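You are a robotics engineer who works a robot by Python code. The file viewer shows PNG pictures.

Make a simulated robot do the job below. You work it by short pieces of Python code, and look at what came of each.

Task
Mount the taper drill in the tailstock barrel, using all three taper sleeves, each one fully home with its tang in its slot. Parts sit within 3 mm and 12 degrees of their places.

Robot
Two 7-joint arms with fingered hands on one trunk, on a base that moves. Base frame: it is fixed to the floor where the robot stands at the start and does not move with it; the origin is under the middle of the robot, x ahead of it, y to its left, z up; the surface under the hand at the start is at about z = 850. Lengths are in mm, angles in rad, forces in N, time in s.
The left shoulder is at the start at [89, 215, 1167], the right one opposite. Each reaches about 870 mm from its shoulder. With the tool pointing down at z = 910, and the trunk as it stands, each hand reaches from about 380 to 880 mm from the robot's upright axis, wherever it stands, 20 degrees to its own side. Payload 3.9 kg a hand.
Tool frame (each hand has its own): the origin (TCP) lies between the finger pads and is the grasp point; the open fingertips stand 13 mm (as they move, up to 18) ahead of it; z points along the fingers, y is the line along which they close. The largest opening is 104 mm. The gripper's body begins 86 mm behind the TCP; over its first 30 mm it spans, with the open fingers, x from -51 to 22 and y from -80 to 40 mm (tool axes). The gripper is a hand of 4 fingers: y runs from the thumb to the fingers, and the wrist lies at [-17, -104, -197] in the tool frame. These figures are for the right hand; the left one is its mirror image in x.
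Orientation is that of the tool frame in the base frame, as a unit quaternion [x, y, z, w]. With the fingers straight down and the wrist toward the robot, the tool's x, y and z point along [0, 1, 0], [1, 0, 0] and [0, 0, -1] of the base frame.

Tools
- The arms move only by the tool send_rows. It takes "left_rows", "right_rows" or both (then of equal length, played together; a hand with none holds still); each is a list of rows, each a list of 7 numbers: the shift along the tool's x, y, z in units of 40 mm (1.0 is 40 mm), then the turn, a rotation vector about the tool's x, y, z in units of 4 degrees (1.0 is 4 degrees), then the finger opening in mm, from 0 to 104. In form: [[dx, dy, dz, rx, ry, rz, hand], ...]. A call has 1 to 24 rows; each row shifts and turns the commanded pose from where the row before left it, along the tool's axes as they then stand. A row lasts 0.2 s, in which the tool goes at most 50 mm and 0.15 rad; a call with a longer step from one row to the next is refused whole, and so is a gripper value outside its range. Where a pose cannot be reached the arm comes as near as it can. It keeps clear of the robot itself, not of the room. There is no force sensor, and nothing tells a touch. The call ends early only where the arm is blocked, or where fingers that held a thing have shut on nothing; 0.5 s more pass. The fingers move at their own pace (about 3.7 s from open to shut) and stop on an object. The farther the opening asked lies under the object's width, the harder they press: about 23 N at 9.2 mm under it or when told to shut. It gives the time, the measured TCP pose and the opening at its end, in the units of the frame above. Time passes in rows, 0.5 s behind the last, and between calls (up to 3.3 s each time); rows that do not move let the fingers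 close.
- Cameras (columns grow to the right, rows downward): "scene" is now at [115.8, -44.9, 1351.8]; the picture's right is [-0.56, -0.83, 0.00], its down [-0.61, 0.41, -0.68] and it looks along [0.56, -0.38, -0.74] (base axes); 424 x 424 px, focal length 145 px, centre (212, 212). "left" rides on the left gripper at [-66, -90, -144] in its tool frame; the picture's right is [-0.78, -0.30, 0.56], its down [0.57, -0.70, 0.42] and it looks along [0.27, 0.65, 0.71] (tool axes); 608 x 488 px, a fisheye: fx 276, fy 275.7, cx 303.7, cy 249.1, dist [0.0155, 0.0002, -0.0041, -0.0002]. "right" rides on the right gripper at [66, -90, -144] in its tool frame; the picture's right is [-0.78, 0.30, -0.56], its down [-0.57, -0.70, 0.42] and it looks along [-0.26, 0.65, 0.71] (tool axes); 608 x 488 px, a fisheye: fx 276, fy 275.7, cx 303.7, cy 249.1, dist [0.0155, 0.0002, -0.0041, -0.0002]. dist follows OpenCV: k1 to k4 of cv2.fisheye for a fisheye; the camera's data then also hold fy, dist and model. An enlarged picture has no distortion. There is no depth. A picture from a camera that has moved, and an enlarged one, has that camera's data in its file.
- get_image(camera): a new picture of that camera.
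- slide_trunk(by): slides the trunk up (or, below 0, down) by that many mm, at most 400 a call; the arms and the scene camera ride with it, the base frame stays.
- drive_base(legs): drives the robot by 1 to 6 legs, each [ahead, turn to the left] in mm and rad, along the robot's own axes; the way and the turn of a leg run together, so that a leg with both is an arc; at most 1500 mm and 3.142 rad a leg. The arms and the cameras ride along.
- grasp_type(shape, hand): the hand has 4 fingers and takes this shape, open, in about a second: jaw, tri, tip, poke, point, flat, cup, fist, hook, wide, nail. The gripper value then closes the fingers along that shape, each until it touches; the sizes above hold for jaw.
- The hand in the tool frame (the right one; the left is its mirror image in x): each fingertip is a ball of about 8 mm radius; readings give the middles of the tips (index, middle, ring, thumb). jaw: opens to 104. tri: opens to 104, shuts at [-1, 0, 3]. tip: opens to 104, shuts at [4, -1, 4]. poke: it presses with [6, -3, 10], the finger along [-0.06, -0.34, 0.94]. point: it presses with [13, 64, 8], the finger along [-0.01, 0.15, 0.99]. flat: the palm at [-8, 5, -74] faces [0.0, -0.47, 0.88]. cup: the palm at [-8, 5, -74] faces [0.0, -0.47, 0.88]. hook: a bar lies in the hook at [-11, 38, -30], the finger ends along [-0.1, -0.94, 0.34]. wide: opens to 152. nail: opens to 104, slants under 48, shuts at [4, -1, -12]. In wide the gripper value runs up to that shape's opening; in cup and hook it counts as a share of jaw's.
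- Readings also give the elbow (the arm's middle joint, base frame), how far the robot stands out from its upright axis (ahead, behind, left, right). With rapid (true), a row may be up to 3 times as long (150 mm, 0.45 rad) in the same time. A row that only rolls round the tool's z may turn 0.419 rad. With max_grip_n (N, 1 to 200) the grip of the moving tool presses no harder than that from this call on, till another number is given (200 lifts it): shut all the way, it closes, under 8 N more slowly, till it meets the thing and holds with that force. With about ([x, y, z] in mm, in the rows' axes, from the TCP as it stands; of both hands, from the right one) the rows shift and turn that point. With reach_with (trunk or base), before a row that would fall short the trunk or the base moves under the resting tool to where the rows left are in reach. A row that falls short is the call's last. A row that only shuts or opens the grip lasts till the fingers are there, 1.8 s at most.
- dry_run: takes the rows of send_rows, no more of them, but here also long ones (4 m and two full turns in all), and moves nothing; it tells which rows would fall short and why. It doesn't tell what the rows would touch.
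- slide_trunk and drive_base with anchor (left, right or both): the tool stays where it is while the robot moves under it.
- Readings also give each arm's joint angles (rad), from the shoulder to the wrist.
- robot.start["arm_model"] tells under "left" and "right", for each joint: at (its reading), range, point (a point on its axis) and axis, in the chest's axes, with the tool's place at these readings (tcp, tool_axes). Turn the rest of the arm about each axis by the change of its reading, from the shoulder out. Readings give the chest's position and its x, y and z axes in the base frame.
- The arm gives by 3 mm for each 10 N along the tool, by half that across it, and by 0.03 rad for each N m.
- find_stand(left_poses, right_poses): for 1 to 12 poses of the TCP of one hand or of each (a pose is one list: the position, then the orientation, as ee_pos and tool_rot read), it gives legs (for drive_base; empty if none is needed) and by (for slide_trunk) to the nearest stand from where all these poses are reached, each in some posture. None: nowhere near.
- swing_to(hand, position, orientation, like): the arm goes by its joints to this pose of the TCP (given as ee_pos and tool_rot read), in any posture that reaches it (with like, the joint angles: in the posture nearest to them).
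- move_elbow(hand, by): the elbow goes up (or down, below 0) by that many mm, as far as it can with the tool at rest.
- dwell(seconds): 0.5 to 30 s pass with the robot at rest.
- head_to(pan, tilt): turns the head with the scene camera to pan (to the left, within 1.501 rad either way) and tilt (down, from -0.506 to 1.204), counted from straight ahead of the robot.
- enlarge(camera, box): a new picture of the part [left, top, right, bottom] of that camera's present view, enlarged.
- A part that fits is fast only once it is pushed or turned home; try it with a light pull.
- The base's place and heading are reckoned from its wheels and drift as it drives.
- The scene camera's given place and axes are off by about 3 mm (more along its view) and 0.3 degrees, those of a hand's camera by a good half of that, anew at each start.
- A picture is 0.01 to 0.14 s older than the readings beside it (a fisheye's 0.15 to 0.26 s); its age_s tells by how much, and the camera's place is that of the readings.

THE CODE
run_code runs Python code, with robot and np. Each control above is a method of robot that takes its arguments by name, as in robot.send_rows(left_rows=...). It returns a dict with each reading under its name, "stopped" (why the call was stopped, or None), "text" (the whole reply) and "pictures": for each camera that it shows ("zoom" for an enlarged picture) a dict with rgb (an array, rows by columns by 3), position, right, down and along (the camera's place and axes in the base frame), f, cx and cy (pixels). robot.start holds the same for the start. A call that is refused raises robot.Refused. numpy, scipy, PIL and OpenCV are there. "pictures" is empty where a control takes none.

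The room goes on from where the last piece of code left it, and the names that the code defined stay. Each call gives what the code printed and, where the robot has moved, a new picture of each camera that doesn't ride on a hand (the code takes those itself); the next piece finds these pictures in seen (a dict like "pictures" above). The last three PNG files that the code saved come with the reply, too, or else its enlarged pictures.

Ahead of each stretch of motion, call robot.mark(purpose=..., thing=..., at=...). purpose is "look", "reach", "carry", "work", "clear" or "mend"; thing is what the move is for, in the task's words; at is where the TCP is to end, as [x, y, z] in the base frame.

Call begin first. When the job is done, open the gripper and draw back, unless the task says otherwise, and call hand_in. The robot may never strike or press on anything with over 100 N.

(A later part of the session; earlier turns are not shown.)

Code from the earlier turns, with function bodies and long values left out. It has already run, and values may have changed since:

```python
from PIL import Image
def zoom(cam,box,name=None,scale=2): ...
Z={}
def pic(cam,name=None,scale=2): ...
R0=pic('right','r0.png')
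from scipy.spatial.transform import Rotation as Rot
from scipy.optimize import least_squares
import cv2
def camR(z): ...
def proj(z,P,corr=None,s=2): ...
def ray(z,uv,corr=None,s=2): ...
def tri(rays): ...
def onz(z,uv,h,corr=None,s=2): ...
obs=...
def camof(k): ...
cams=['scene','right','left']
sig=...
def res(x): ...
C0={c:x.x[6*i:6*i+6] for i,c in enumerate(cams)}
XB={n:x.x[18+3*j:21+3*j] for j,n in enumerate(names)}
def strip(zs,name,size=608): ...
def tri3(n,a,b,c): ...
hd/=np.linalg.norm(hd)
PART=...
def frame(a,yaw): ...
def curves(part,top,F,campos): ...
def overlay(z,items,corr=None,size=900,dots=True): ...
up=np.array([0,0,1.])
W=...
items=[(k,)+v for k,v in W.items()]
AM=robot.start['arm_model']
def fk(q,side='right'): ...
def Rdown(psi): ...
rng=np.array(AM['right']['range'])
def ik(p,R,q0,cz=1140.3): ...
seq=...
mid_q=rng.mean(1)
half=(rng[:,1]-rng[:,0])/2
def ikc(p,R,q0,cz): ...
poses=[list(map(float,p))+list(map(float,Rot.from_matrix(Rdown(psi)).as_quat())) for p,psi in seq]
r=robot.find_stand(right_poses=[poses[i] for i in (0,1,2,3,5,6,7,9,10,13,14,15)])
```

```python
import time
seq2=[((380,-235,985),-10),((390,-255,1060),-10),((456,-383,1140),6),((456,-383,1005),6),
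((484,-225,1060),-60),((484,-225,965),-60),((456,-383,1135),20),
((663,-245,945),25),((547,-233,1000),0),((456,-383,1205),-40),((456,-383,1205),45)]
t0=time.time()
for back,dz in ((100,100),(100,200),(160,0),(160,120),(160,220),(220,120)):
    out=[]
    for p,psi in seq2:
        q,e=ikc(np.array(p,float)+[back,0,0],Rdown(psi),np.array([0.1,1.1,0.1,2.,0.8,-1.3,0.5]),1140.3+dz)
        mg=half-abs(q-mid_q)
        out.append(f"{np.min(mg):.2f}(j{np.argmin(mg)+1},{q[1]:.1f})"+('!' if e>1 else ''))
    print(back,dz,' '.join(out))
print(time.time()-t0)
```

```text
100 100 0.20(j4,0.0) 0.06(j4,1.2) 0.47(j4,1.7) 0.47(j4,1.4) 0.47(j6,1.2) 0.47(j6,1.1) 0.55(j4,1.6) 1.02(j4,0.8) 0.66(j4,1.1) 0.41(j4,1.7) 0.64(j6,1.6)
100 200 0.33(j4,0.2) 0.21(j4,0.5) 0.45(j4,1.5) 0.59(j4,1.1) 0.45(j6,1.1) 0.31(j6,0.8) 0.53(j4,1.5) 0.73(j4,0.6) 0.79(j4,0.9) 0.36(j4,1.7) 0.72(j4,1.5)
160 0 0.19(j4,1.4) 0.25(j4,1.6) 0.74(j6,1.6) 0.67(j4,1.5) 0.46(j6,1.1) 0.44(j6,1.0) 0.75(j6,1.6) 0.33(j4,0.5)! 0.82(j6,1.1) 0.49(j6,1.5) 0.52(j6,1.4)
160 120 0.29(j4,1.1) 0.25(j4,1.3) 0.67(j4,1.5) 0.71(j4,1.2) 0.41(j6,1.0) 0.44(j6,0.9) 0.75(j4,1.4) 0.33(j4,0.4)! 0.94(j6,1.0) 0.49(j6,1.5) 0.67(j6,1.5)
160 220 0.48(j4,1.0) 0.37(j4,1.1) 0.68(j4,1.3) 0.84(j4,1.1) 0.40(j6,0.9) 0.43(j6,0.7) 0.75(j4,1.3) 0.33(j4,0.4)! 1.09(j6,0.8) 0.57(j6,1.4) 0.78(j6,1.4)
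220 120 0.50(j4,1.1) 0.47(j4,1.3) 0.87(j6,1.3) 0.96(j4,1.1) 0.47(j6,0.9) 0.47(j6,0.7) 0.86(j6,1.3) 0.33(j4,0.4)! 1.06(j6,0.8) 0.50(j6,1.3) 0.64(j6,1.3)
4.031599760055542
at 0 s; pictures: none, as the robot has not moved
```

```python
def pose_of(r,side='right'):
    return np.array(r[side+'_ee_pos'],float),Rot.from_quat(r[side+'_tool_rot']).as_matrix()
def rows_from(p,R,poses,grips):
    rows=[]
    for (P,Q),g in zip(poses,grips):
        d=R.T@(P-p)/40; w=np.degrees(Rot.from_matrix(R.T@Q).as_rotvec())/4
        rows.append([*map(float,d),*map(float,w),float(g)]); p,R=P,Q
    return rows
def tail(r):
    L=r['text'].split('\n'); i=[k for k,l in enumerate(L) if l.startswith('head pan')]
    pre=[l for l in L[:[k for k,l in enumerate(L) if l.startswith('clock')][0]]] if any(l.startswith('clock') for l in L) else []
    return '\n'.join(pre+(L[i[0]+1:] if i else L))
CMD=list(pose_of(robot.start))
ps=[(np.array(p,float),Rdown(psi)) for p,psi in [((380,-235,1040),-10),((380,-235,985),-10),((390,-255,1060),-10),((456,-383,1140),6),((456,-383,1005),6)]]
r=robot.dry_run(right_rows=rows_from(*CMD,ps[:2],[60]*2)); print(tail(r))
for dz in (260,300,340):
    out=[]
    for p,psi in [((380,-235,1030),10),((380,-235,1030),-10),((380,-235,1030),25)]+seq2:
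        q,e=ikc(np.array(p,float),Rdown(psi),np.array([0.1,1.1,0.1,2.,0.8,-1.3,0.5]),1140.3+dz)
        mg=half-abs(q-mid_q)
        out.append(f"{np.min(mg):.2f}(j{np.argmin(mg)+1},{q[1]:.1f})"+('!' if e>1 else ''))
    print(dz,' '.join(out))
```

```text
right hand would fall short: row 1, 2 (row 1: joint 4 at its end (1 is at the shoulder); short by 129.0 mm and 0.07 rad; another posture of the arm reaches the last pose; with reach_with the robot looks for a place from which the rows are in reach)
right fingertips at the last pose, as now bent (base frame): [[439.0, -233.0, 982.0], [436.0, -256.0, 981.0], [431.0, -279.0, 985.0], [320.0, -224.0, 984.0]]
260 0.07(j4,0.1) 0.11(j4,0.1) 0.07(j4,0.1) 0.22(j4,0.3) 0.06(j4,0.0) 0.19(j4,1.0) 0.42(j4,0.6) 0.29(j4,1.2) 0.42(j6,0.0) 0.25(j4,1.1) 1.16(j2,0.8) 0.56(j4,0.9) 0.09(j4,1.7) 0.39(j4,1.3)
300 0.16(j4,1.3) 0.20(j4,0.2) 0.18(j4,1.4) 0.31(j4,0.9) 0.15(j4,0.1) 0.24(j4,0.8) 0.51(j4,0.7) 0.32(j6,-0.0) 0.48(j2,0.1) 0.30(j4,0.9) 1.07(j2,0.7) 0.67(j4,0.8) 0.10(j4,1.5) 0.39(j4,1.3)
340 0.28(j4,1.2) 0.30(j4,0.8) 0.28(j4,1.2) 0.44(j4,0.9) 0.24(j4,0.3) 0.31(j4,0.7) 0.62(j4,0.9) 0.39(j6,0.0) 0.55(j2,0.1) 0.36(j4,0.8) 0.97(j4,0.6) 0.78(j4,0.7) 0.16(j4,1.2) 0.42(j4,1.2)
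at 0 s; pictures: scene
```

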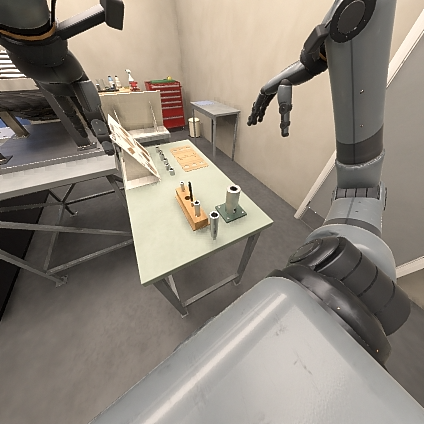

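```python
def show(r):
    p,R=pose_of(r)
    print('t',r['clock'],'stopped',r['stopped'],'| pos',p,'psi %.2f'%np.degrees(np.arctan2(R[1,1],R[0,1])),'z-axis',np.round(R[:,2]*57.3,2)[:2],'grip',r['right_grip_width'])
    print('  q',r['right_joint angles'],'elbow',r['right_elbow'],'chest',r['chest position'])
    print('  tips',r['right_fingertips']); t=tail(r)
    if t: print('  ',t)
robot.mark(purpose='reach',thing='large taper sleeve',at=[380,-235,985])
r=robot.slide_trunk(by=325,anchor='right'); show(r)
r=robot.grasp_type(shape='tri',hand='right'); show(r)
LAST=r
```

```text
t 5.5 stopped None | pos [ 410.7 -436.7 1214.3] psi 0.00 z-axis [0. 0.] grip 103.5
  q [-0.353, 0.658, 0.463, 2.367, 0.82, -1.457, 0.113] elbow [-4.0, -407.6, 1250.3] chest [-0.3, -0.7, 1463.6]
  tips [[12.1, 59.2, 3.4], [-10.9, 59.7, 4.6], [-34.4, 60.3, -0.2], [-0.6, -58.9, 1.2]]
t 6.4 stopped None | pos [ 410.8 -436.6 1214.7] psi 0.00 z-axis [0. 0.] grip 104.1
  q [-0.353, 0.658, 0.463, 2.367, 0.82, -1.459, 0.113] elbow [-4.0, -407.6, 1250.3] chest [-0.3, -0.7, 1463.6]
  tips [[12.1, 59.2, 3.4], [-10.9, 59.7, 4.6], [-30.3, -7.0, -47.9], [-0.6, -58.9, 1.2]]
at 6 s; pictures: scene
```

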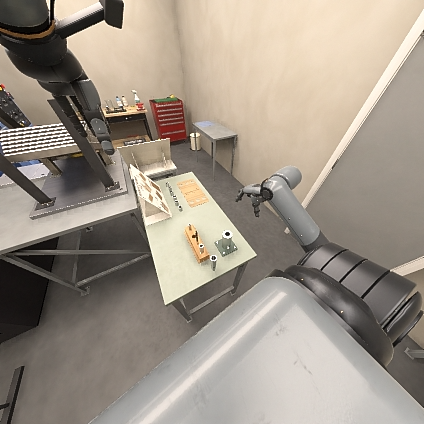

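```python
def rawproj(z,P):
    Q=(np.atleast_2d(P)-z['position'])@camR(z)
    if z.get('model')=='fisheye':
        rr=np.hypot(Q[:,0],Q[:,1]); th=np.arctan2(rr,Q[:,2]); k=z['dist']
        td=th*(1+k[0]*th**2+k[1]*th**4+k[2]*th**6+k[3]*th**8)
        return np.stack([z['f']*td*Q[:,0]/rr+z['cx'],z['fy']*td*Q[:,1]/rr+z['cy']],1)
    return np.stack([z['f']*Q[:,0]/Q[:,2]+z['cx'],z['f']*Q[:,1]/Q[:,2]+z['cy']],1)
def look(cam,pts,pad=20):
    raw=pic(cam)
    pts=np.atleast_2d(np.array(pts,float))
    P=np.concatenate([pts+d*pad for d in np.r_[np.eye(3),-np.eye(3)]])
    uv=rawproj(raw,P); lo=uv.min(0); hi=uv.max(0); c=(lo+hi)/2; h=max((hi-lo).max()/2,9)
    H,Wd=raw['rgb'].shape[:2]
    box=[int(max(0,c[0]-h)),int(max(0,c[1]-h)),int(min(Wd,c[0]+h+1)),int(min(H,c[1]+h+1))]
    r=robot.enlarge(camera=cam,box=box); z=r['pictures']['zoom']; z['cam']=cam; z['tool']=pose_of(r); z['box']=box
    return z
for cam,pre in (('scene','s2_'),('left','l_2')):
    Z[pre+'barrel']=look(cam,[W['barrel'][0],XB['boltA'],XB['boltB'],XB['boltC']],32)
    Z[pre+'block']=look(cam,[XB['blk_fl'],XB['blk_fr'],XB['blk_nl'],W['big'][0],W['sm'][0]],20)
    print(Z[pre+'barrel']['f'],Z[pre+'block']['f'],Z[pre+'barrel']['position'])
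strip([overlay(Z[k],items,C0[camof(k)]) for k in ('s2_barrel','l_2barrel')],'z0.png',900)
strip([overlay(Z[k],items,C0[camof(k)]) for k in ('s2_block','l_2block')],'z1.png',900)
```

```text
Traceback (most recent call last):
  File "code14", line 19, in <module>
    Z[pre+'barrel']=look(cam,[W['barrel'][0],XB['boltA'],XB['boltB'],XB['boltC']],32)
                    ~~~~^^^^^^^^^^^^^^^^^^^^^^^^^^^^^^^^^^^^^^^^^^^^^^^^^^^^^^^^^^^^^
  File "code14", line 16, in look
    r=robot.enlarge(camera=cam,box=box); z=r['pictures']['zoom']; z['cam']=cam; z['tool']=pose_of(r); z['box']=box
                                                                                          ~~~~~~~^^^
  File "code12", line 3, in pose_of
    return np.array(r[side+'_ee_pos'],float),Rot.from_quat(r[side+'_tool_rot']).as_matrix()
                    ~^^^^^^^^^^^^^^^^
KeyError: 'right_ee_pos'
at 6 s; pictures: 034_zoom.png
```

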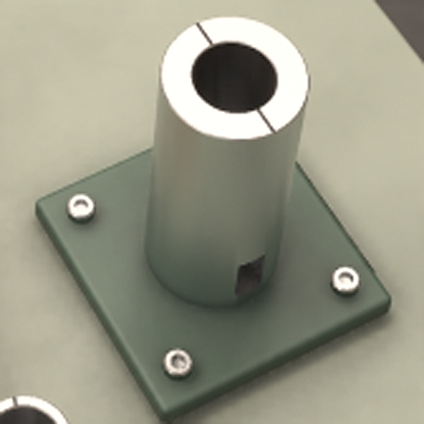

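```python
def look(cam,pts,pad=20):
    raw=pic(cam)
    pts=np.atleast_2d(np.array(pts,float))
    P=np.concatenate([pts+d*pad for d in np.r_[np.eye(3),-np.eye(3)]])
    uv=rawproj(raw,P); lo=uv.min(0); hi=uv.max(0); c=(lo+hi)/2; h=max((hi-lo).max()/2,9)
    H,Wd=raw['rgb'].shape[:2]
    box=[int(max(0,c[0]-h)),int(max(0,c[1]-h)),int(min(Wd,c[0]+h+1)),int(min(H,c[1]+h+1))]
    r=robot.enlarge(camera=cam,box=box); z=r['pictures']['zoom']; z['cam']=cam; z['tool']=pose_of(LAST); z['box']=box
    return z
for cam,pre in (('scene','s2_'),('left','l_2')):
    Z[pre+'barrel']=look(cam,[W['barrel'][0],XB['boltA'],XB['boltB'],XB['boltC']],32)
    Z[pre+'block']=look(cam,[XB['blk_fl'],XB['blk_fr'],XB['blk_nl'],W['big'][0],W['sm'][0]],20)
    print(Z[pre+'barrel']['f'],Z[pre+'block']['f'],Z[pre+'barrel']['position'])
strip([overlay(Z[k],items,C0[camof(k)]) for k in ('s2_barrel','l_2barrel')],'z0.png',900)
strip([overlay(Z[k],items,C0[camof(k)]) for k in ('s2_block','l_2block')],'z1.png',900)
z=pic('right'); print(z['position'],z['along'],R0['position'],R0['along'])
```

```text
2193.4 1497.9 [ 115.8  -45.  1675.5]
1150.0 771.2 [ 413.2 -103.  1702.2]
[ 320.3 -371.7 1358.4] [ 0.65 -0.26 -0.71] [ 320.5 -371.6 1358.4] [ 0.65 -0.26 -0.71]
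at 6 s; pictures: z0.png, z1.png
```

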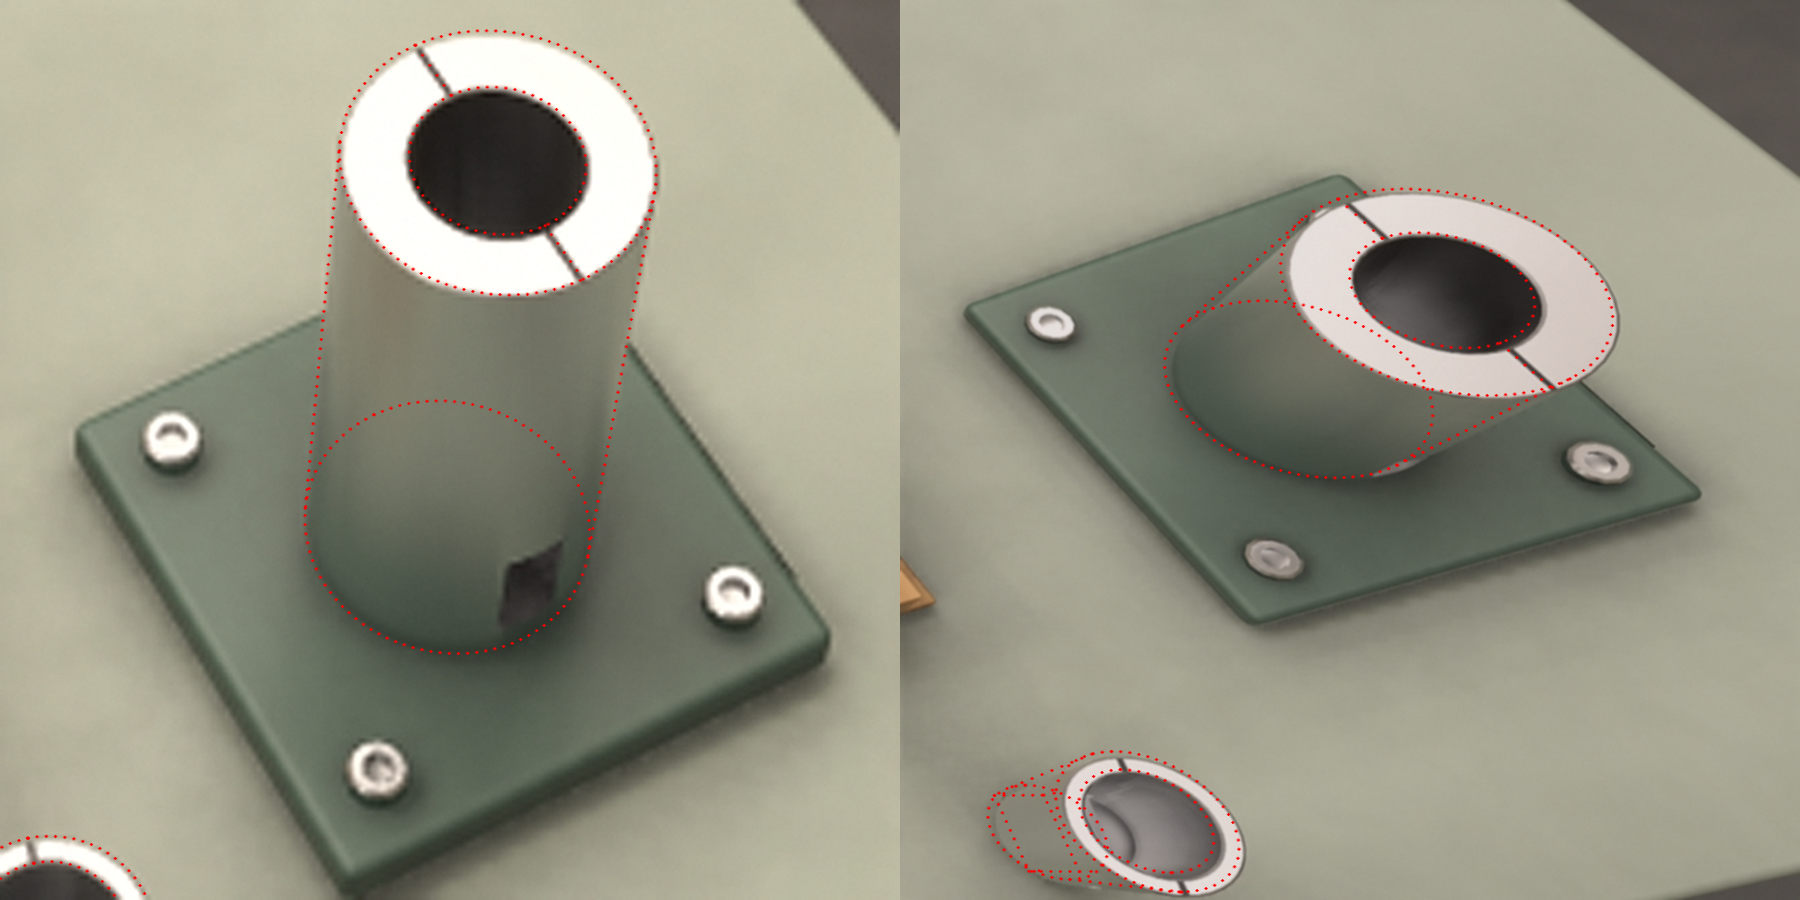

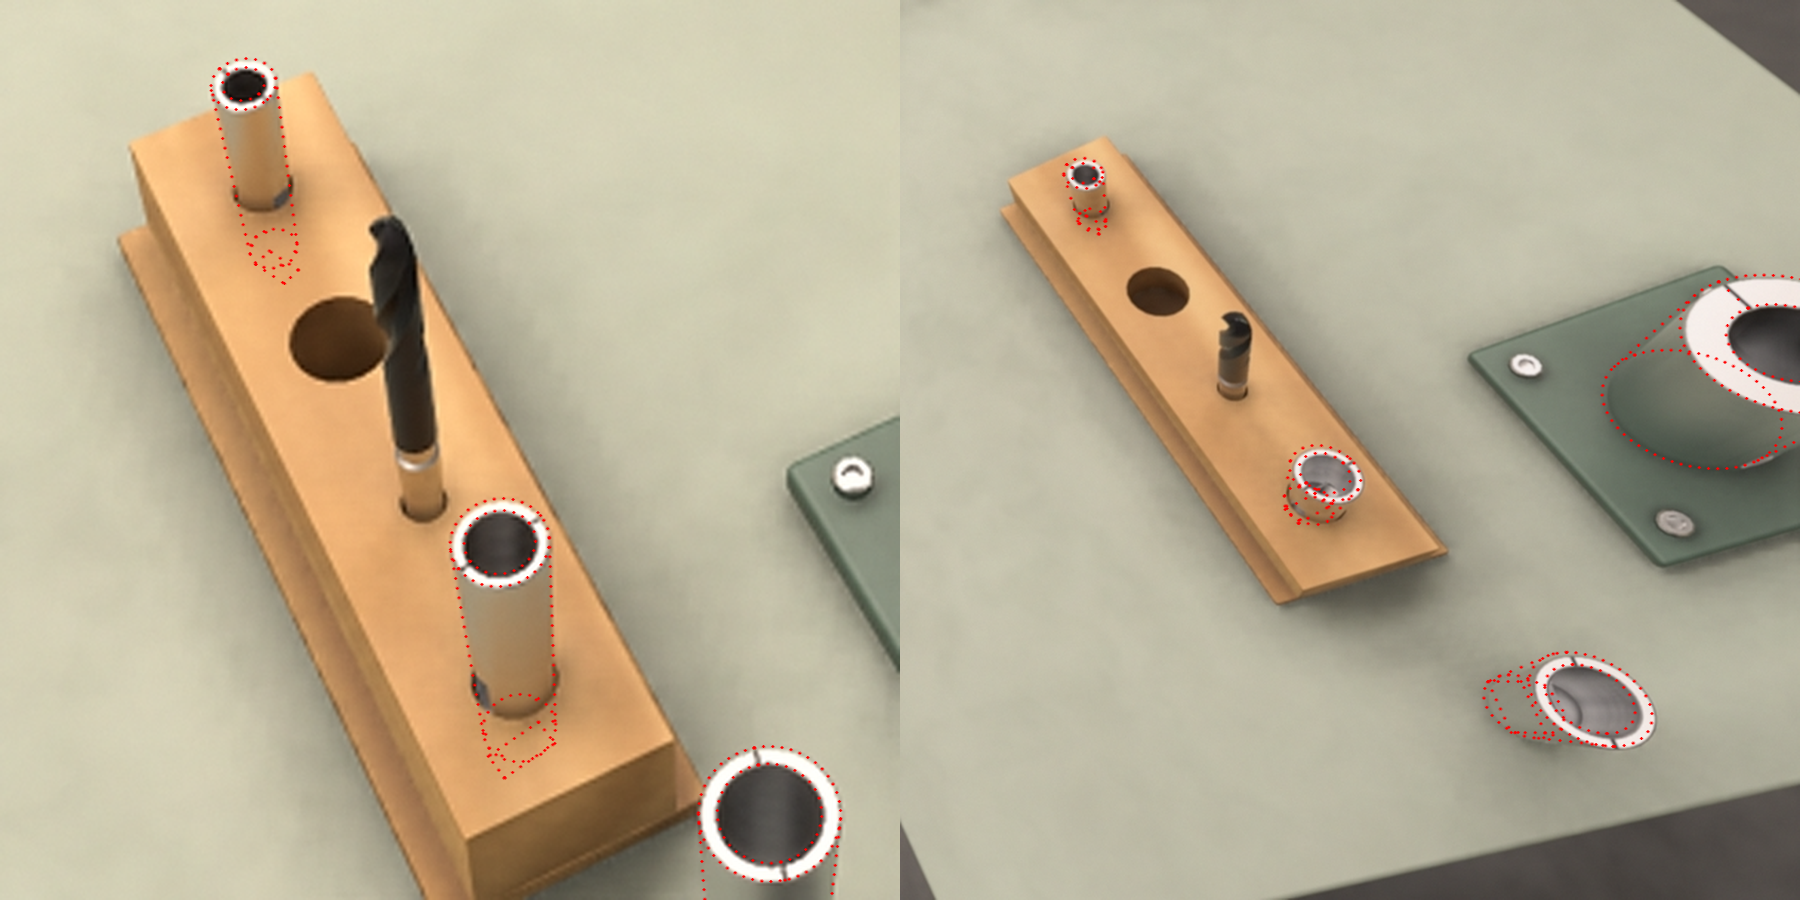

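```python
OBS=[]
for n,o in obs.items():
    for k,uv in o.items(): OBS.append((n,k,np.array(uv)/2,0.6))
def addobs(k,d,off=0,size=900,sg=1.0):
    s=size/Z[k]['rgb'].shape[1]
    for n,uv in d.items(): OBS.append((n,k,(np.array(uv,float)-[off,0])/s,sg/s))
addobs('s2_barrel',dict(bar_fo=(417,47),bar_fi=(451,96),bar_ni=(548,231),bar_no=(583,279),boltA=(172,438),boltB=(377,768),boltC=(734,593)),sg=1.5)
addobs('l_2barrel',dict(bar_fo=(1349,205),bar_fi=(1385,239),bar_ni=(1510,349),bar_no=(1554,388),boltA=(1051,323),boltB=(1274,559),boltC=(1598,462),big_f=(1122,764),big_n=(1184,888)),900,sg=1.5)
addobs('s2_block',dict(blk_fl=(129,148),blk_fr=(313,72),blk_nl=(469,837),blk_nr=(673,741),big_f=(757,756),big_n=(784,873),hole=(338,339)))
addobs('l_2block',dict(blk_fl=(1008,179),blk_fr=(1105,137),hole=(1158,291),blk_nl=(1302,591)),900)
def stand(k): return (camof(k),)+tuple(np.round(Z[k]['position']/5).astype(int))
def BA():
    global C0,XB,CS
    names=sorted({o[0] for o in OBS}); st=sorted({stand(o[1]) for o in OBS})
    ns=len(st); ssig=np.array([.3,.3,.3,.0004,.0004,.0004])
    def res(x):
        C={c:x[6*i:6*i+6] for i,c in enumerate(cams)}; S={s:x[18+6*i:24+6*i] for i,s in enumerate(st)}
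        out=[C[c]/sig[c] for c in cams]+[S[s]/ssig for s in st]; X=x[18+6*ns:].reshape(-1,3)
        for k in sorted({o[1] for o in OBS}):
            oo=[o for o in OBS if o[1]==k]
            uv=proj(Z[k],X[[names.index(o[0]) for o in oo]],C[camof(k)]+S[stand(k)],1)
            out.append(((uv-np.array([o[2] for o in oo]))/np.array([o[3] for o in oo])[:,None]).ravel())
        return np.concatenate(out)
    x=least_squares(res,np.concatenate([C0[c] for c in cams]+[np.zeros(6*ns)]+[XB[n] for n in names]),x_scale='jac',loss='soft_l1',f_scale=2)
    C0={c:x.x[6*i:6*i+6] for i,c in enumerate(cams)}
    CS={s:x.x[18+6*i:24+6*i]+C0[s[0]] for i,s in enumerate(st)}
    XB={n:x.x[18+6*ns+3*j:21+6*ns+3*j] for j,n in enumerate(names)}
    for c in cams: print(c,C0[c][:3],np.degrees(C0[c][3:]))
    print('rms',np.sqrt(np.mean(x.fun[18+6*ns:]**2)),'blk z',XB['hole'][2])
    for a,b in (('bar_fo','bar_no'),('bar_fi','bar_ni'),('boltA','boltB'),('boltB','boltC'),('big_f','big_n'),('mid_l','mid_r'),('sm_f','sm_n')):
        d=XB[a]-XB[b]; print(a,(XB[a]+XB[b])/2,round(np.linalg.norm(d),2),round(np.degrees(np.arctan2(d[1],d[0])),2))
BA()
from scipy.interpolate import PchipInterpolator
def path(p0,R0,wps,R1,vmax=30,wmax=0.11,v0=None,v1=None,rspan=(0,1),acc=10):
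    """smooth path through waypoints; returns list of poses, one a row"""
    P=np.array([p0]+[np.array(w,float) for w in wps]); s=np.r_[0,np.cumsum(np.maximum(1e-6,np.linalg.norm(np.diff(P,axis=0),axis=1)))]
    f=PchipInterpolator(s,P); ss=np.linspace(0,s[-1],400); Q=f(ss)
    L=np.r_[0,np.cumsum(np.linalg.norm(np.diff(Q,axis=0),axis=1))]+ss*1e-6
    w=Rot.from_matrix(R1@R0.T).as_rotvec(); ang=np.linalg.norm(w)
    u=np.clip((ss/ss[-1]-rspan[0])/(rspan[1]-rspan[0]),0,1); u=0.5*u+0.5*(3*u**2-2*u**3)
    E=np.r_[0,np.cumsum(np.maximum(np.diff(L),np.diff(u)*ang/wmax*vmax))]
    v=np.minimum(vmax,np.minimum(np.sqrt((v0 or 2)**2+2*acc*E),np.sqrt((v1 or 2)**2+2*acc*(E[-1]-E))))
    T=np.r_[0,np.cumsum(np.diff(E)/((v[1:]+v[:-1])/2))]; n=max(1,int(np.ceil(T[-1])))
    out=[]
    for t in np.linspace(0,T[-1],n+1)[1:]:
        out.append((f(np.interp(t,T,ss)),Rot.from_rotvec(w*np.interp(t,T,u)).as_matrix()@R0))
    return out
GRIP=104
def send(poses,grip=None,dry=False,**kw):
    global CMD,LAST,GRIP
    g=GRIP if grip is None else grip
    gs=list(g) if np.ndim(g) else [g]*len(poses)
    if dry:
        r=robot.dry_run(right_rows=rows_from(*CMD,poses[-24:],gs[-24:])); print(len(poses),'rows;',tail(r)); return r
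    for i in range(0,len(poses),24):
        r=robot.send_rows(right_rows=rows_from(*CMD,poses[i:i+24],gs[i:i+24]),**kw)
        CMD=[np.array(poses[i:i+24][-1][0]),poses[i:i+24][-1][1]]; LAST=r; GRIP=gs[i:i+24][-1]
        if r['stopped'] or 'short' in tail(r): break
    show(r); print('  rows',len(poses),'cmd',CMD[0],'meas-cmd',pose_of(r)[0]-CMD[0],np.degrees(Rot.from_matrix(pose_of(r)[1]@CMD[1].T).as_rotvec()))
    return r
CMD=[np.array([410.8,-436.6,1214.6]),Rdown(0)]
pp=path(*CMD,[(392,-290,1085),(380,-233,1030)],Rdown(0))
send(pp,56,dry=True)
send(pp+[(np.array(p,float),Rdown(psi)) for p,psi in [((380,-233,985),0),((380,-233,1020),0),((400,-290,1110),8),((430,-340,1145),15),((456,-381,1145),16),((456,-381,1005),16)]],56,dry=True)
```

```text
scene [ 1.33 -1.13 -0.26] [ 0.29 -0.21 -0.18]
right [ 0.11 -0.02 -0.89] [-0.07 -0.03  0.02]
left [-0.14  0.41  2.11] [ 0.21 -0.13  0.15]
rms 0.6289558394016467 blk z 900.14514514506
bar_fo [ 456.3  -382.58  987.92] 54.71 -6.17
bar_fi [ 456.21 -382.51  987.84] 32.75 -6.08
boltA [ 460.87 -342.25  867.51] 79.87 -6.29
boltB [ 416.58 -377.54  867.33] 79.86 83.39
big_f [ 380.48 -234.53  990.54] 28.46 -21.86
mid_l [ 484.69 -224.58  970.27] 21.94 93.06
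sm_f [ 663.62 -245.09  950.47] 16.02 19.45
12 rows; every row is in reach
right fingertips at the last pose, as now bent (base frame): [[438.0, -220.0, 1027.0], [439.0, -243.0, 1026.0], [372.0, -262.0, 1078.0], [319.0, -232.0, 1029.0]]
18 rows; every row is in reach
right fingertips at the last pose, as now bent (base frame): [[509.0, -352.0, 1002.0], [516.0, -374.0, 1001.0], [457.0, -411.0, 1053.0], [398.0, -397.0, 1004.0]]
at 6 s; pictures: scene
```

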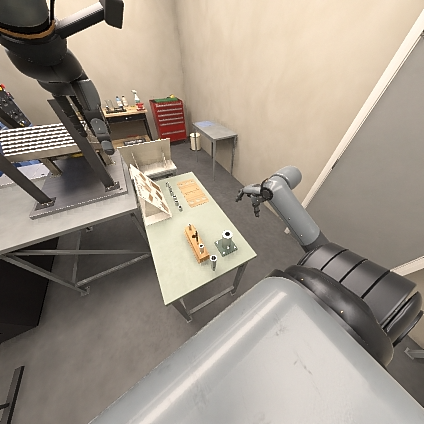

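```python
W={'barrel':(np.array([456.25,-382.55,987.9]),frame(up,np.radians(-6.35))),
   'big':(np.array([380.48,-234.53,990.4]),frame(up,np.radians(-21.9))),
   'mid':(np.array([484.7,-224.58,970.2]),frame(up,np.radians(93.1))),
   'sm':(np.array([663.6,-245.1,950.3]),frame(up,np.radians(19.5)))}
def its(): return [(k,)+tuple(v) for k,v in W.items()]
robot.mark(purpose='reach',thing='large taper sleeve',at=[380.5,-233,984])
r=send(path(*CMD,[(392,-290,1085),(380.5,-233.3,1026)],Rdown(0)),54)
Z['r_a1']=look('right',[W['big'][0],W['big'][0]-[0,0,140],CMD[0]],28)
Z['r_a1b']=look('right',[W['barrel'][0],XB['boltA'],XB['boltB']],30)
Z['r_a1c']=look('right',[XB['blk_fl'],XB['blk_nr'],XB['blk_nl'],W['sm'][0]],15)
Z['s_a1']=look('scene',[W['big'][0],W['big'][0]-[0,0,100],CMD[0]+[0,0,50]],35)
strip([overlay(Z[k],its(),C0[camof(k)]) for k in ('r_a1','s_a1')],'z0.png',900)
strip([overlay(Z[k],its(),C0[camof(k)]) for k in ('r_a1b','r_a1c')],'z1.png',900)
pic('right','z2.png');
```

```text
t 9.3 stopped None | pos [ 380.  -231.9 1025.4] psi 0.00 z-axis [0. 0.] grip 53.8
  q [-0.548, 0.319, -0.353, 2.255, -0.101, -1.026, 0.374] elbow [-66.1, -296.4, 1214.1] chest [-0.3, -0.5, 1463.6]
  tips [[9.4, 33.9, 3.9], [-11.2, 35.3, 3.8], [-29.7, -6.6, -53.6], [-0.8, -35.3, 3.1]]
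  rows 12 cmd [ 380.5 -233.3 1026. ] meas-cmd [-0.5  1.4 -0.6] [0. 0. 0.]
at 9 s; pictures: scene, z0.png, z1.png, z2.png
```

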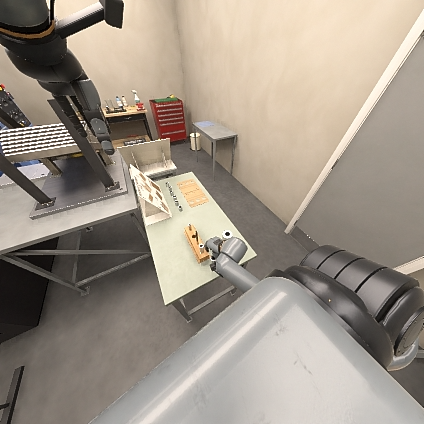

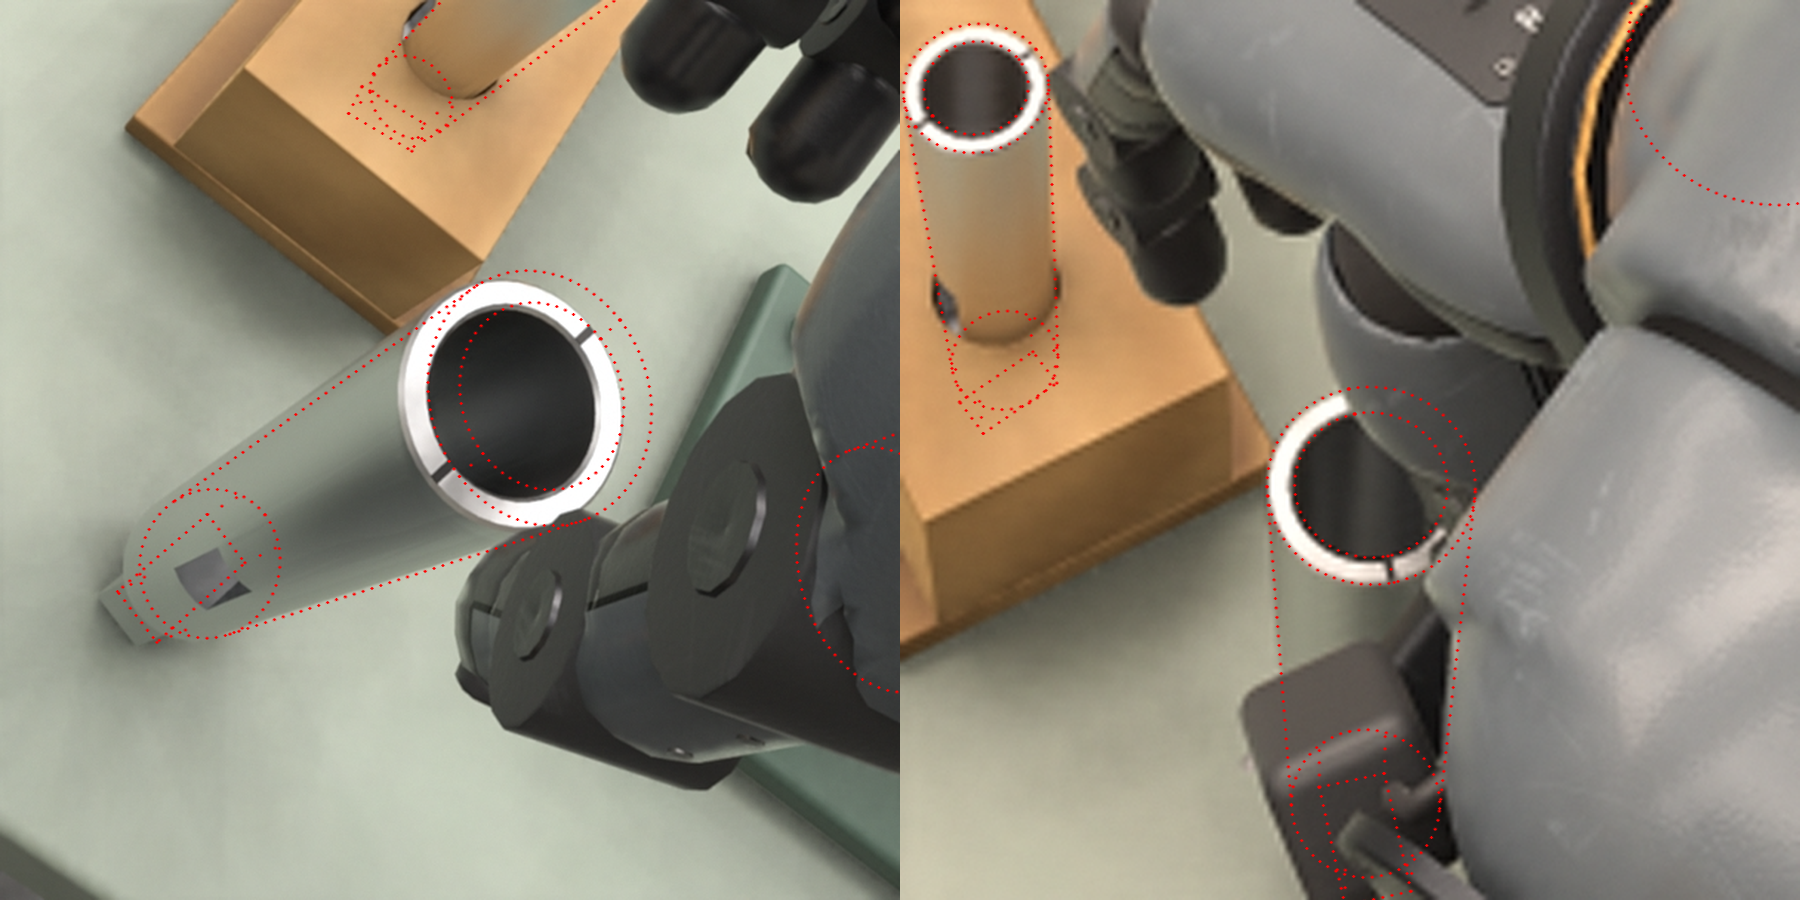

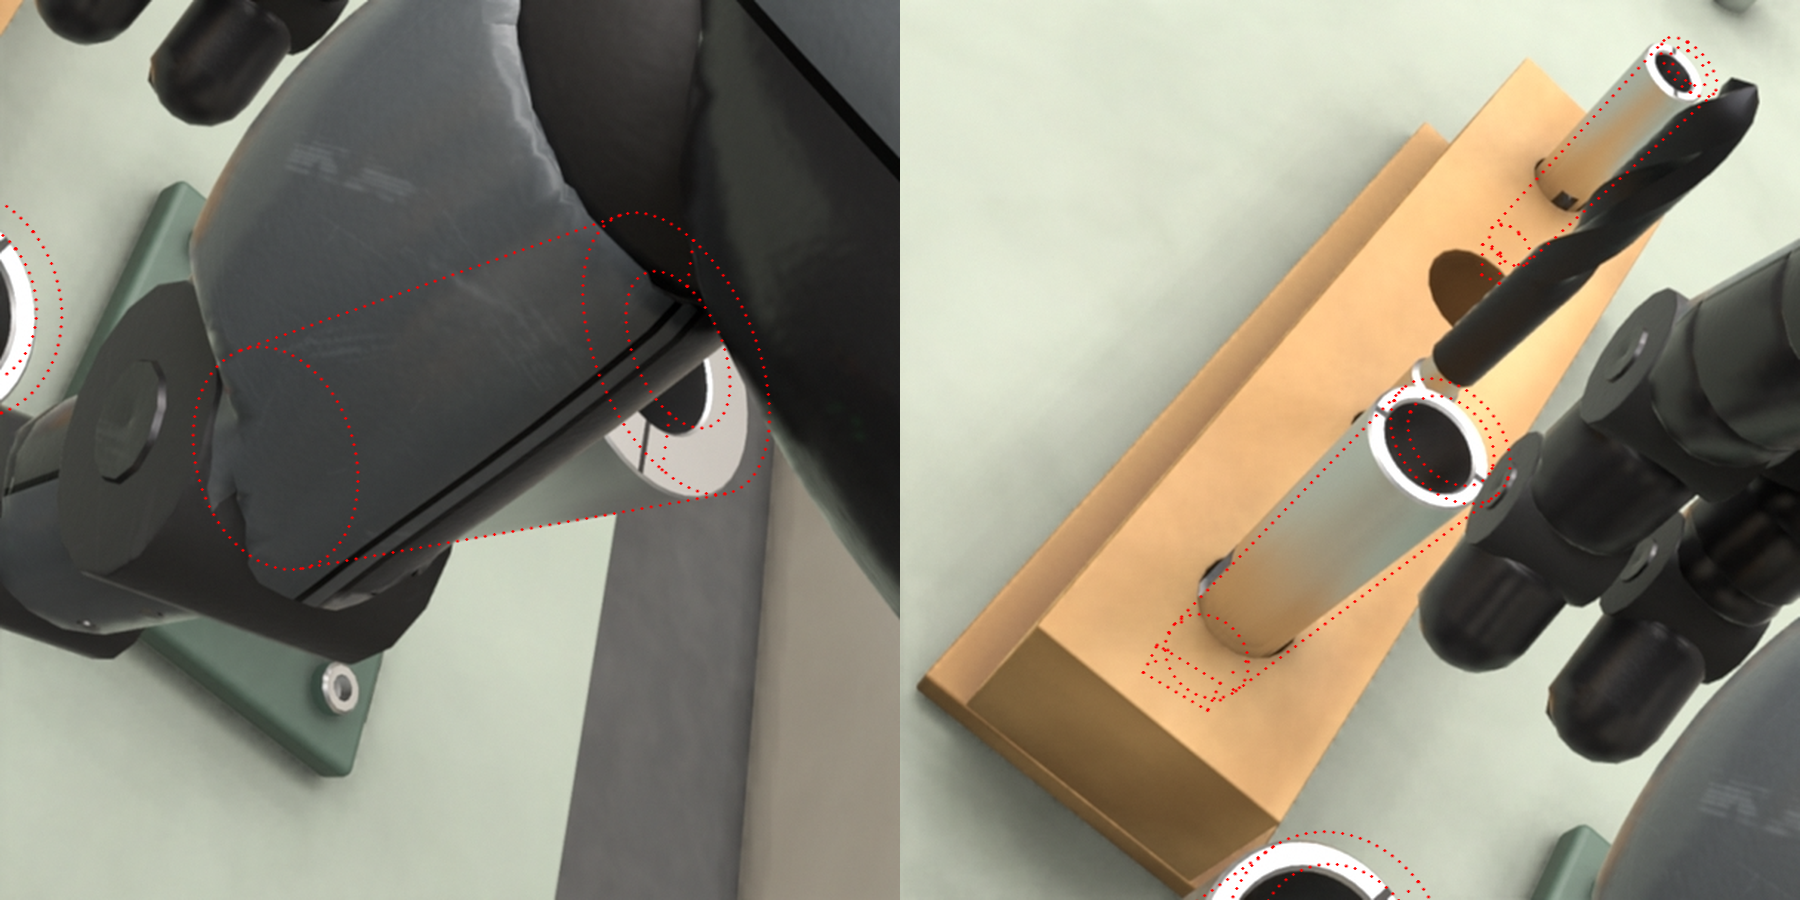

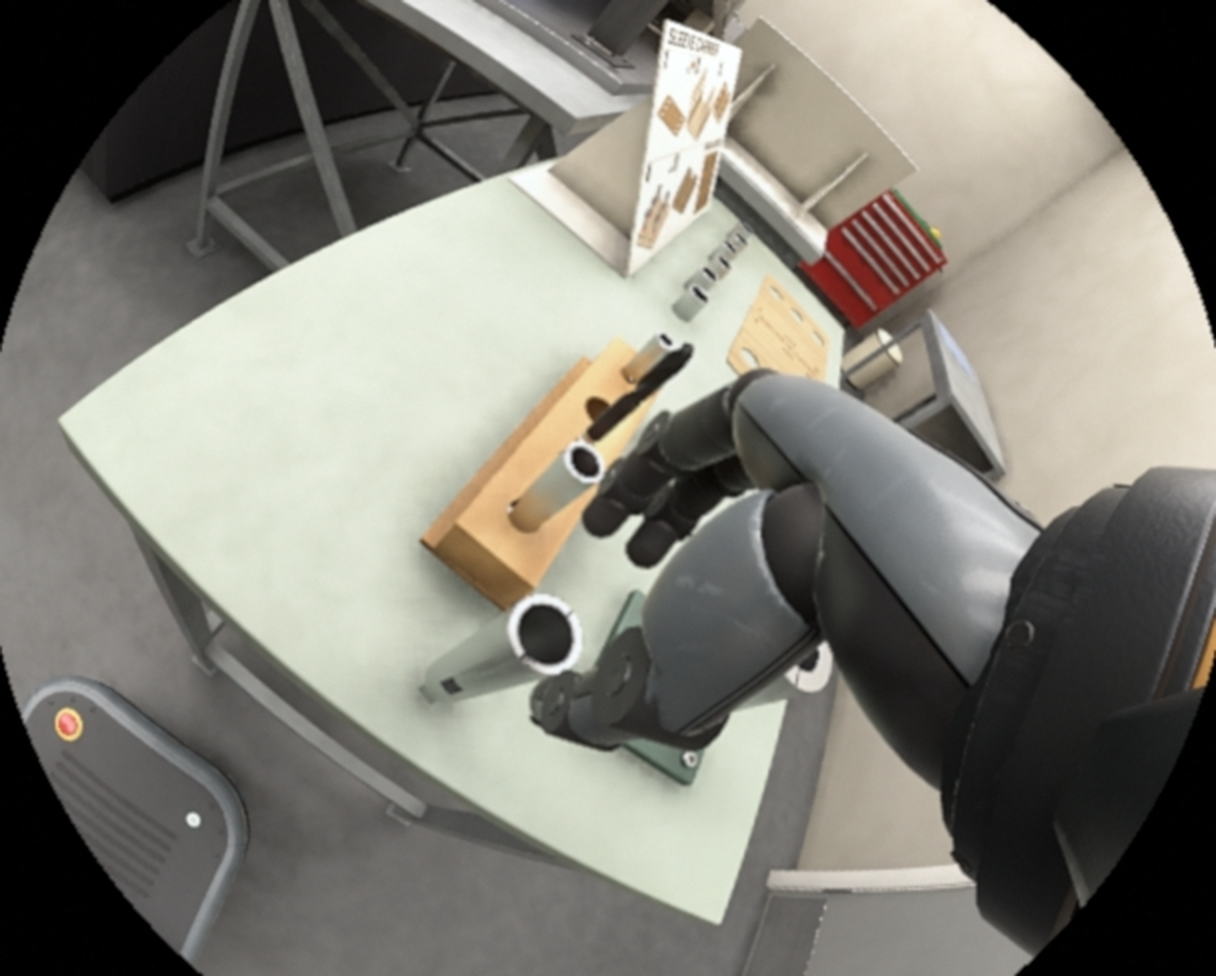

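```python
print(Z['r_a1']['position'],Z['r_a1']['along'])
Z['r_a1']=look('right',[W['big'][0],W['big'][0]-[0,0,140],CMD[0]],28)
Z['r_a1c']=look('right',[XB['blk_fl'],XB['blk_nr'],XB['blk_nl'],W['sm'][0]],15)
print(Z['r_a1']['position'],Z['r_a1']['along'])
strip([overlay(Z[k],its(),C0[camof(k)]) for k in ('r_a1','r_a1c')],'z0.png',900)
r=robot.get_image(camera='right'); print(r.keys()); print(r['text'])
```

```text
[ 289.9 -166.3 1168.1] [ 0.65 -0.27 -0.71]
[ 289.9 -166.3 1168.1] [ 0.65 -0.27 -0.71]
dict_keys(['stopped', 'text', 'taken', 'pictures'])
taken
at 9 s; pictures: z0.png
```

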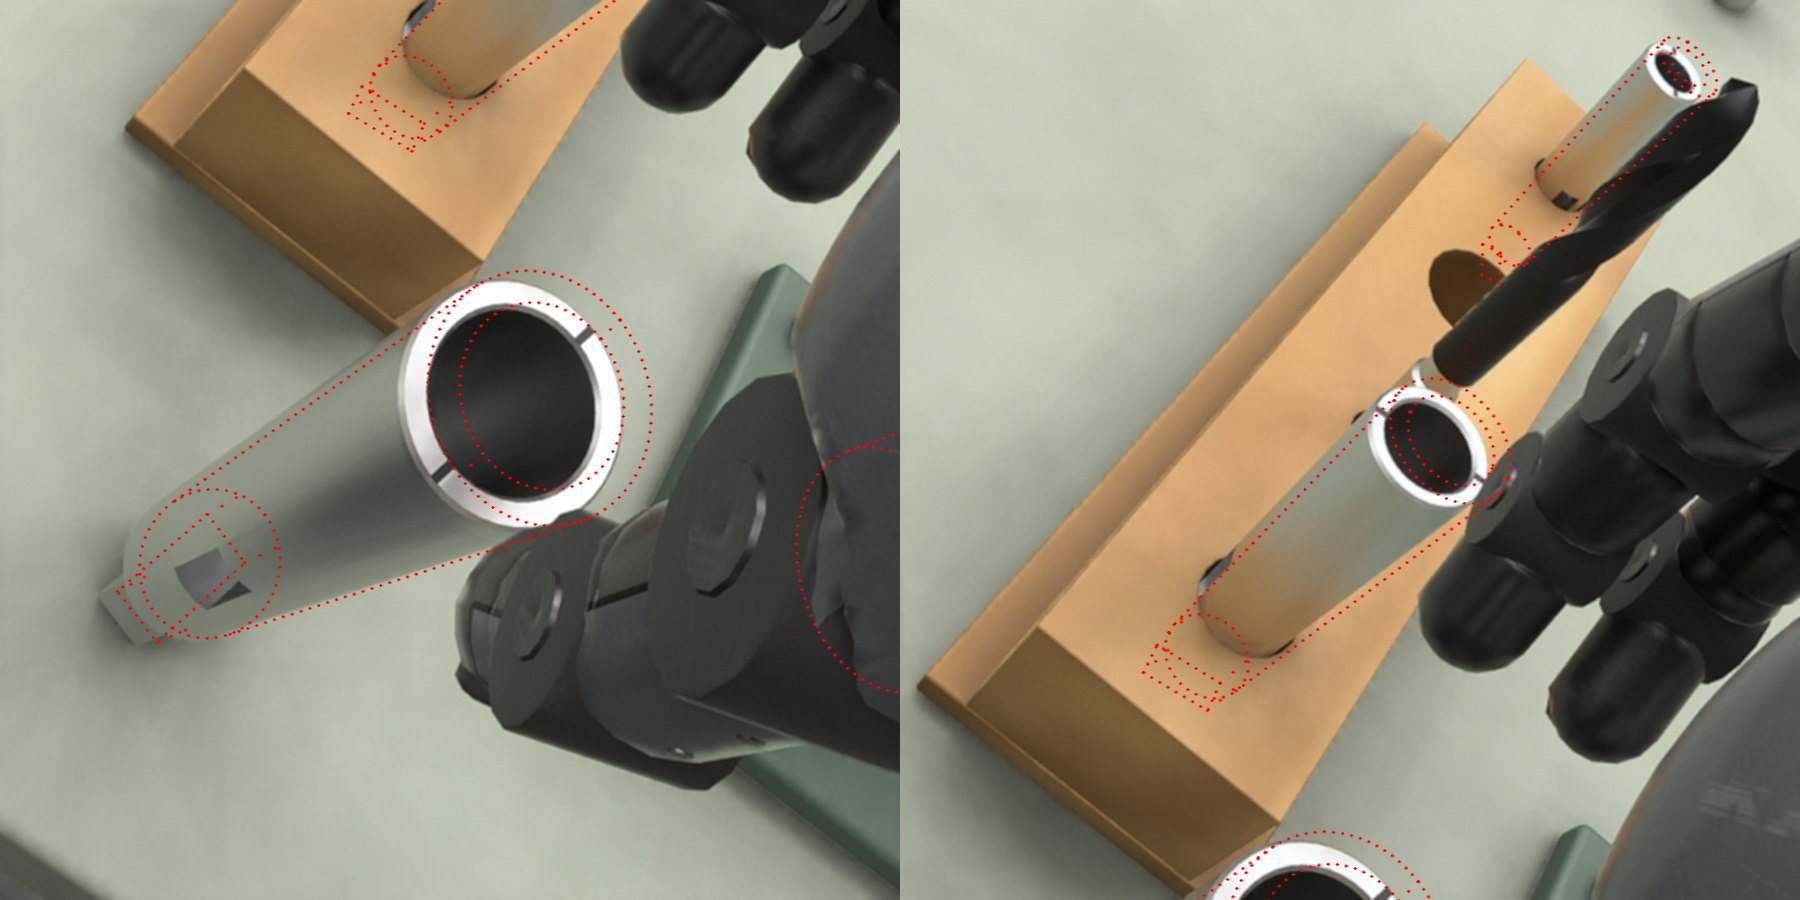

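```python
r=robot.dwell(seconds=0.5); LAST=r; show(r)
Z['r_a1']=look('right',[W['big'][0],W['big'][0]-[0,0,140],CMD[0]],28)
Z['r_a1c']=look('right',[XB['blk_fl'],XB['blk_nr'],XB['blk_nl'],W['sm'][0]],15)
Z['r_a1b']=look('right',[W['barrel'][0],XB['boltA'],XB['boltB']],30)
print(Z['r_a1']['position'],Z['r_a1']['along'])
strip([overlay(Z[k],its(),C0[camof(k)]) for k in ('r_a1','r_a1c')],'z0.png',900)
strip([overlay(Z[k],its(),C0[camof(k)]) for k in ('r_a1b',)],'z1.png',900)
```

```text
t 9.8 stopped None | pos [ 380.  -232.3 1025.7] psi 0.00 z-axis [0. 0.] grip 53.8
  q [-0.548, 0.319, -0.351, 2.257, -0.099, -1.028, 0.374] elbow [-66.1, -296.4, 1214.1] chest [-0.4, -0.5, 1463.6]
  tips [[9.4, 33.9, 3.9], [-11.2, 35.3, 3.8], [-29.7, -6.6, -53.6], [-0.8, -35.3, 3.1]]
[ 289.9 -166.7 1168.4] [ 0.65 -0.27 -0.71]
at 10 s; pictures: scene, z0.png, z1.png
```

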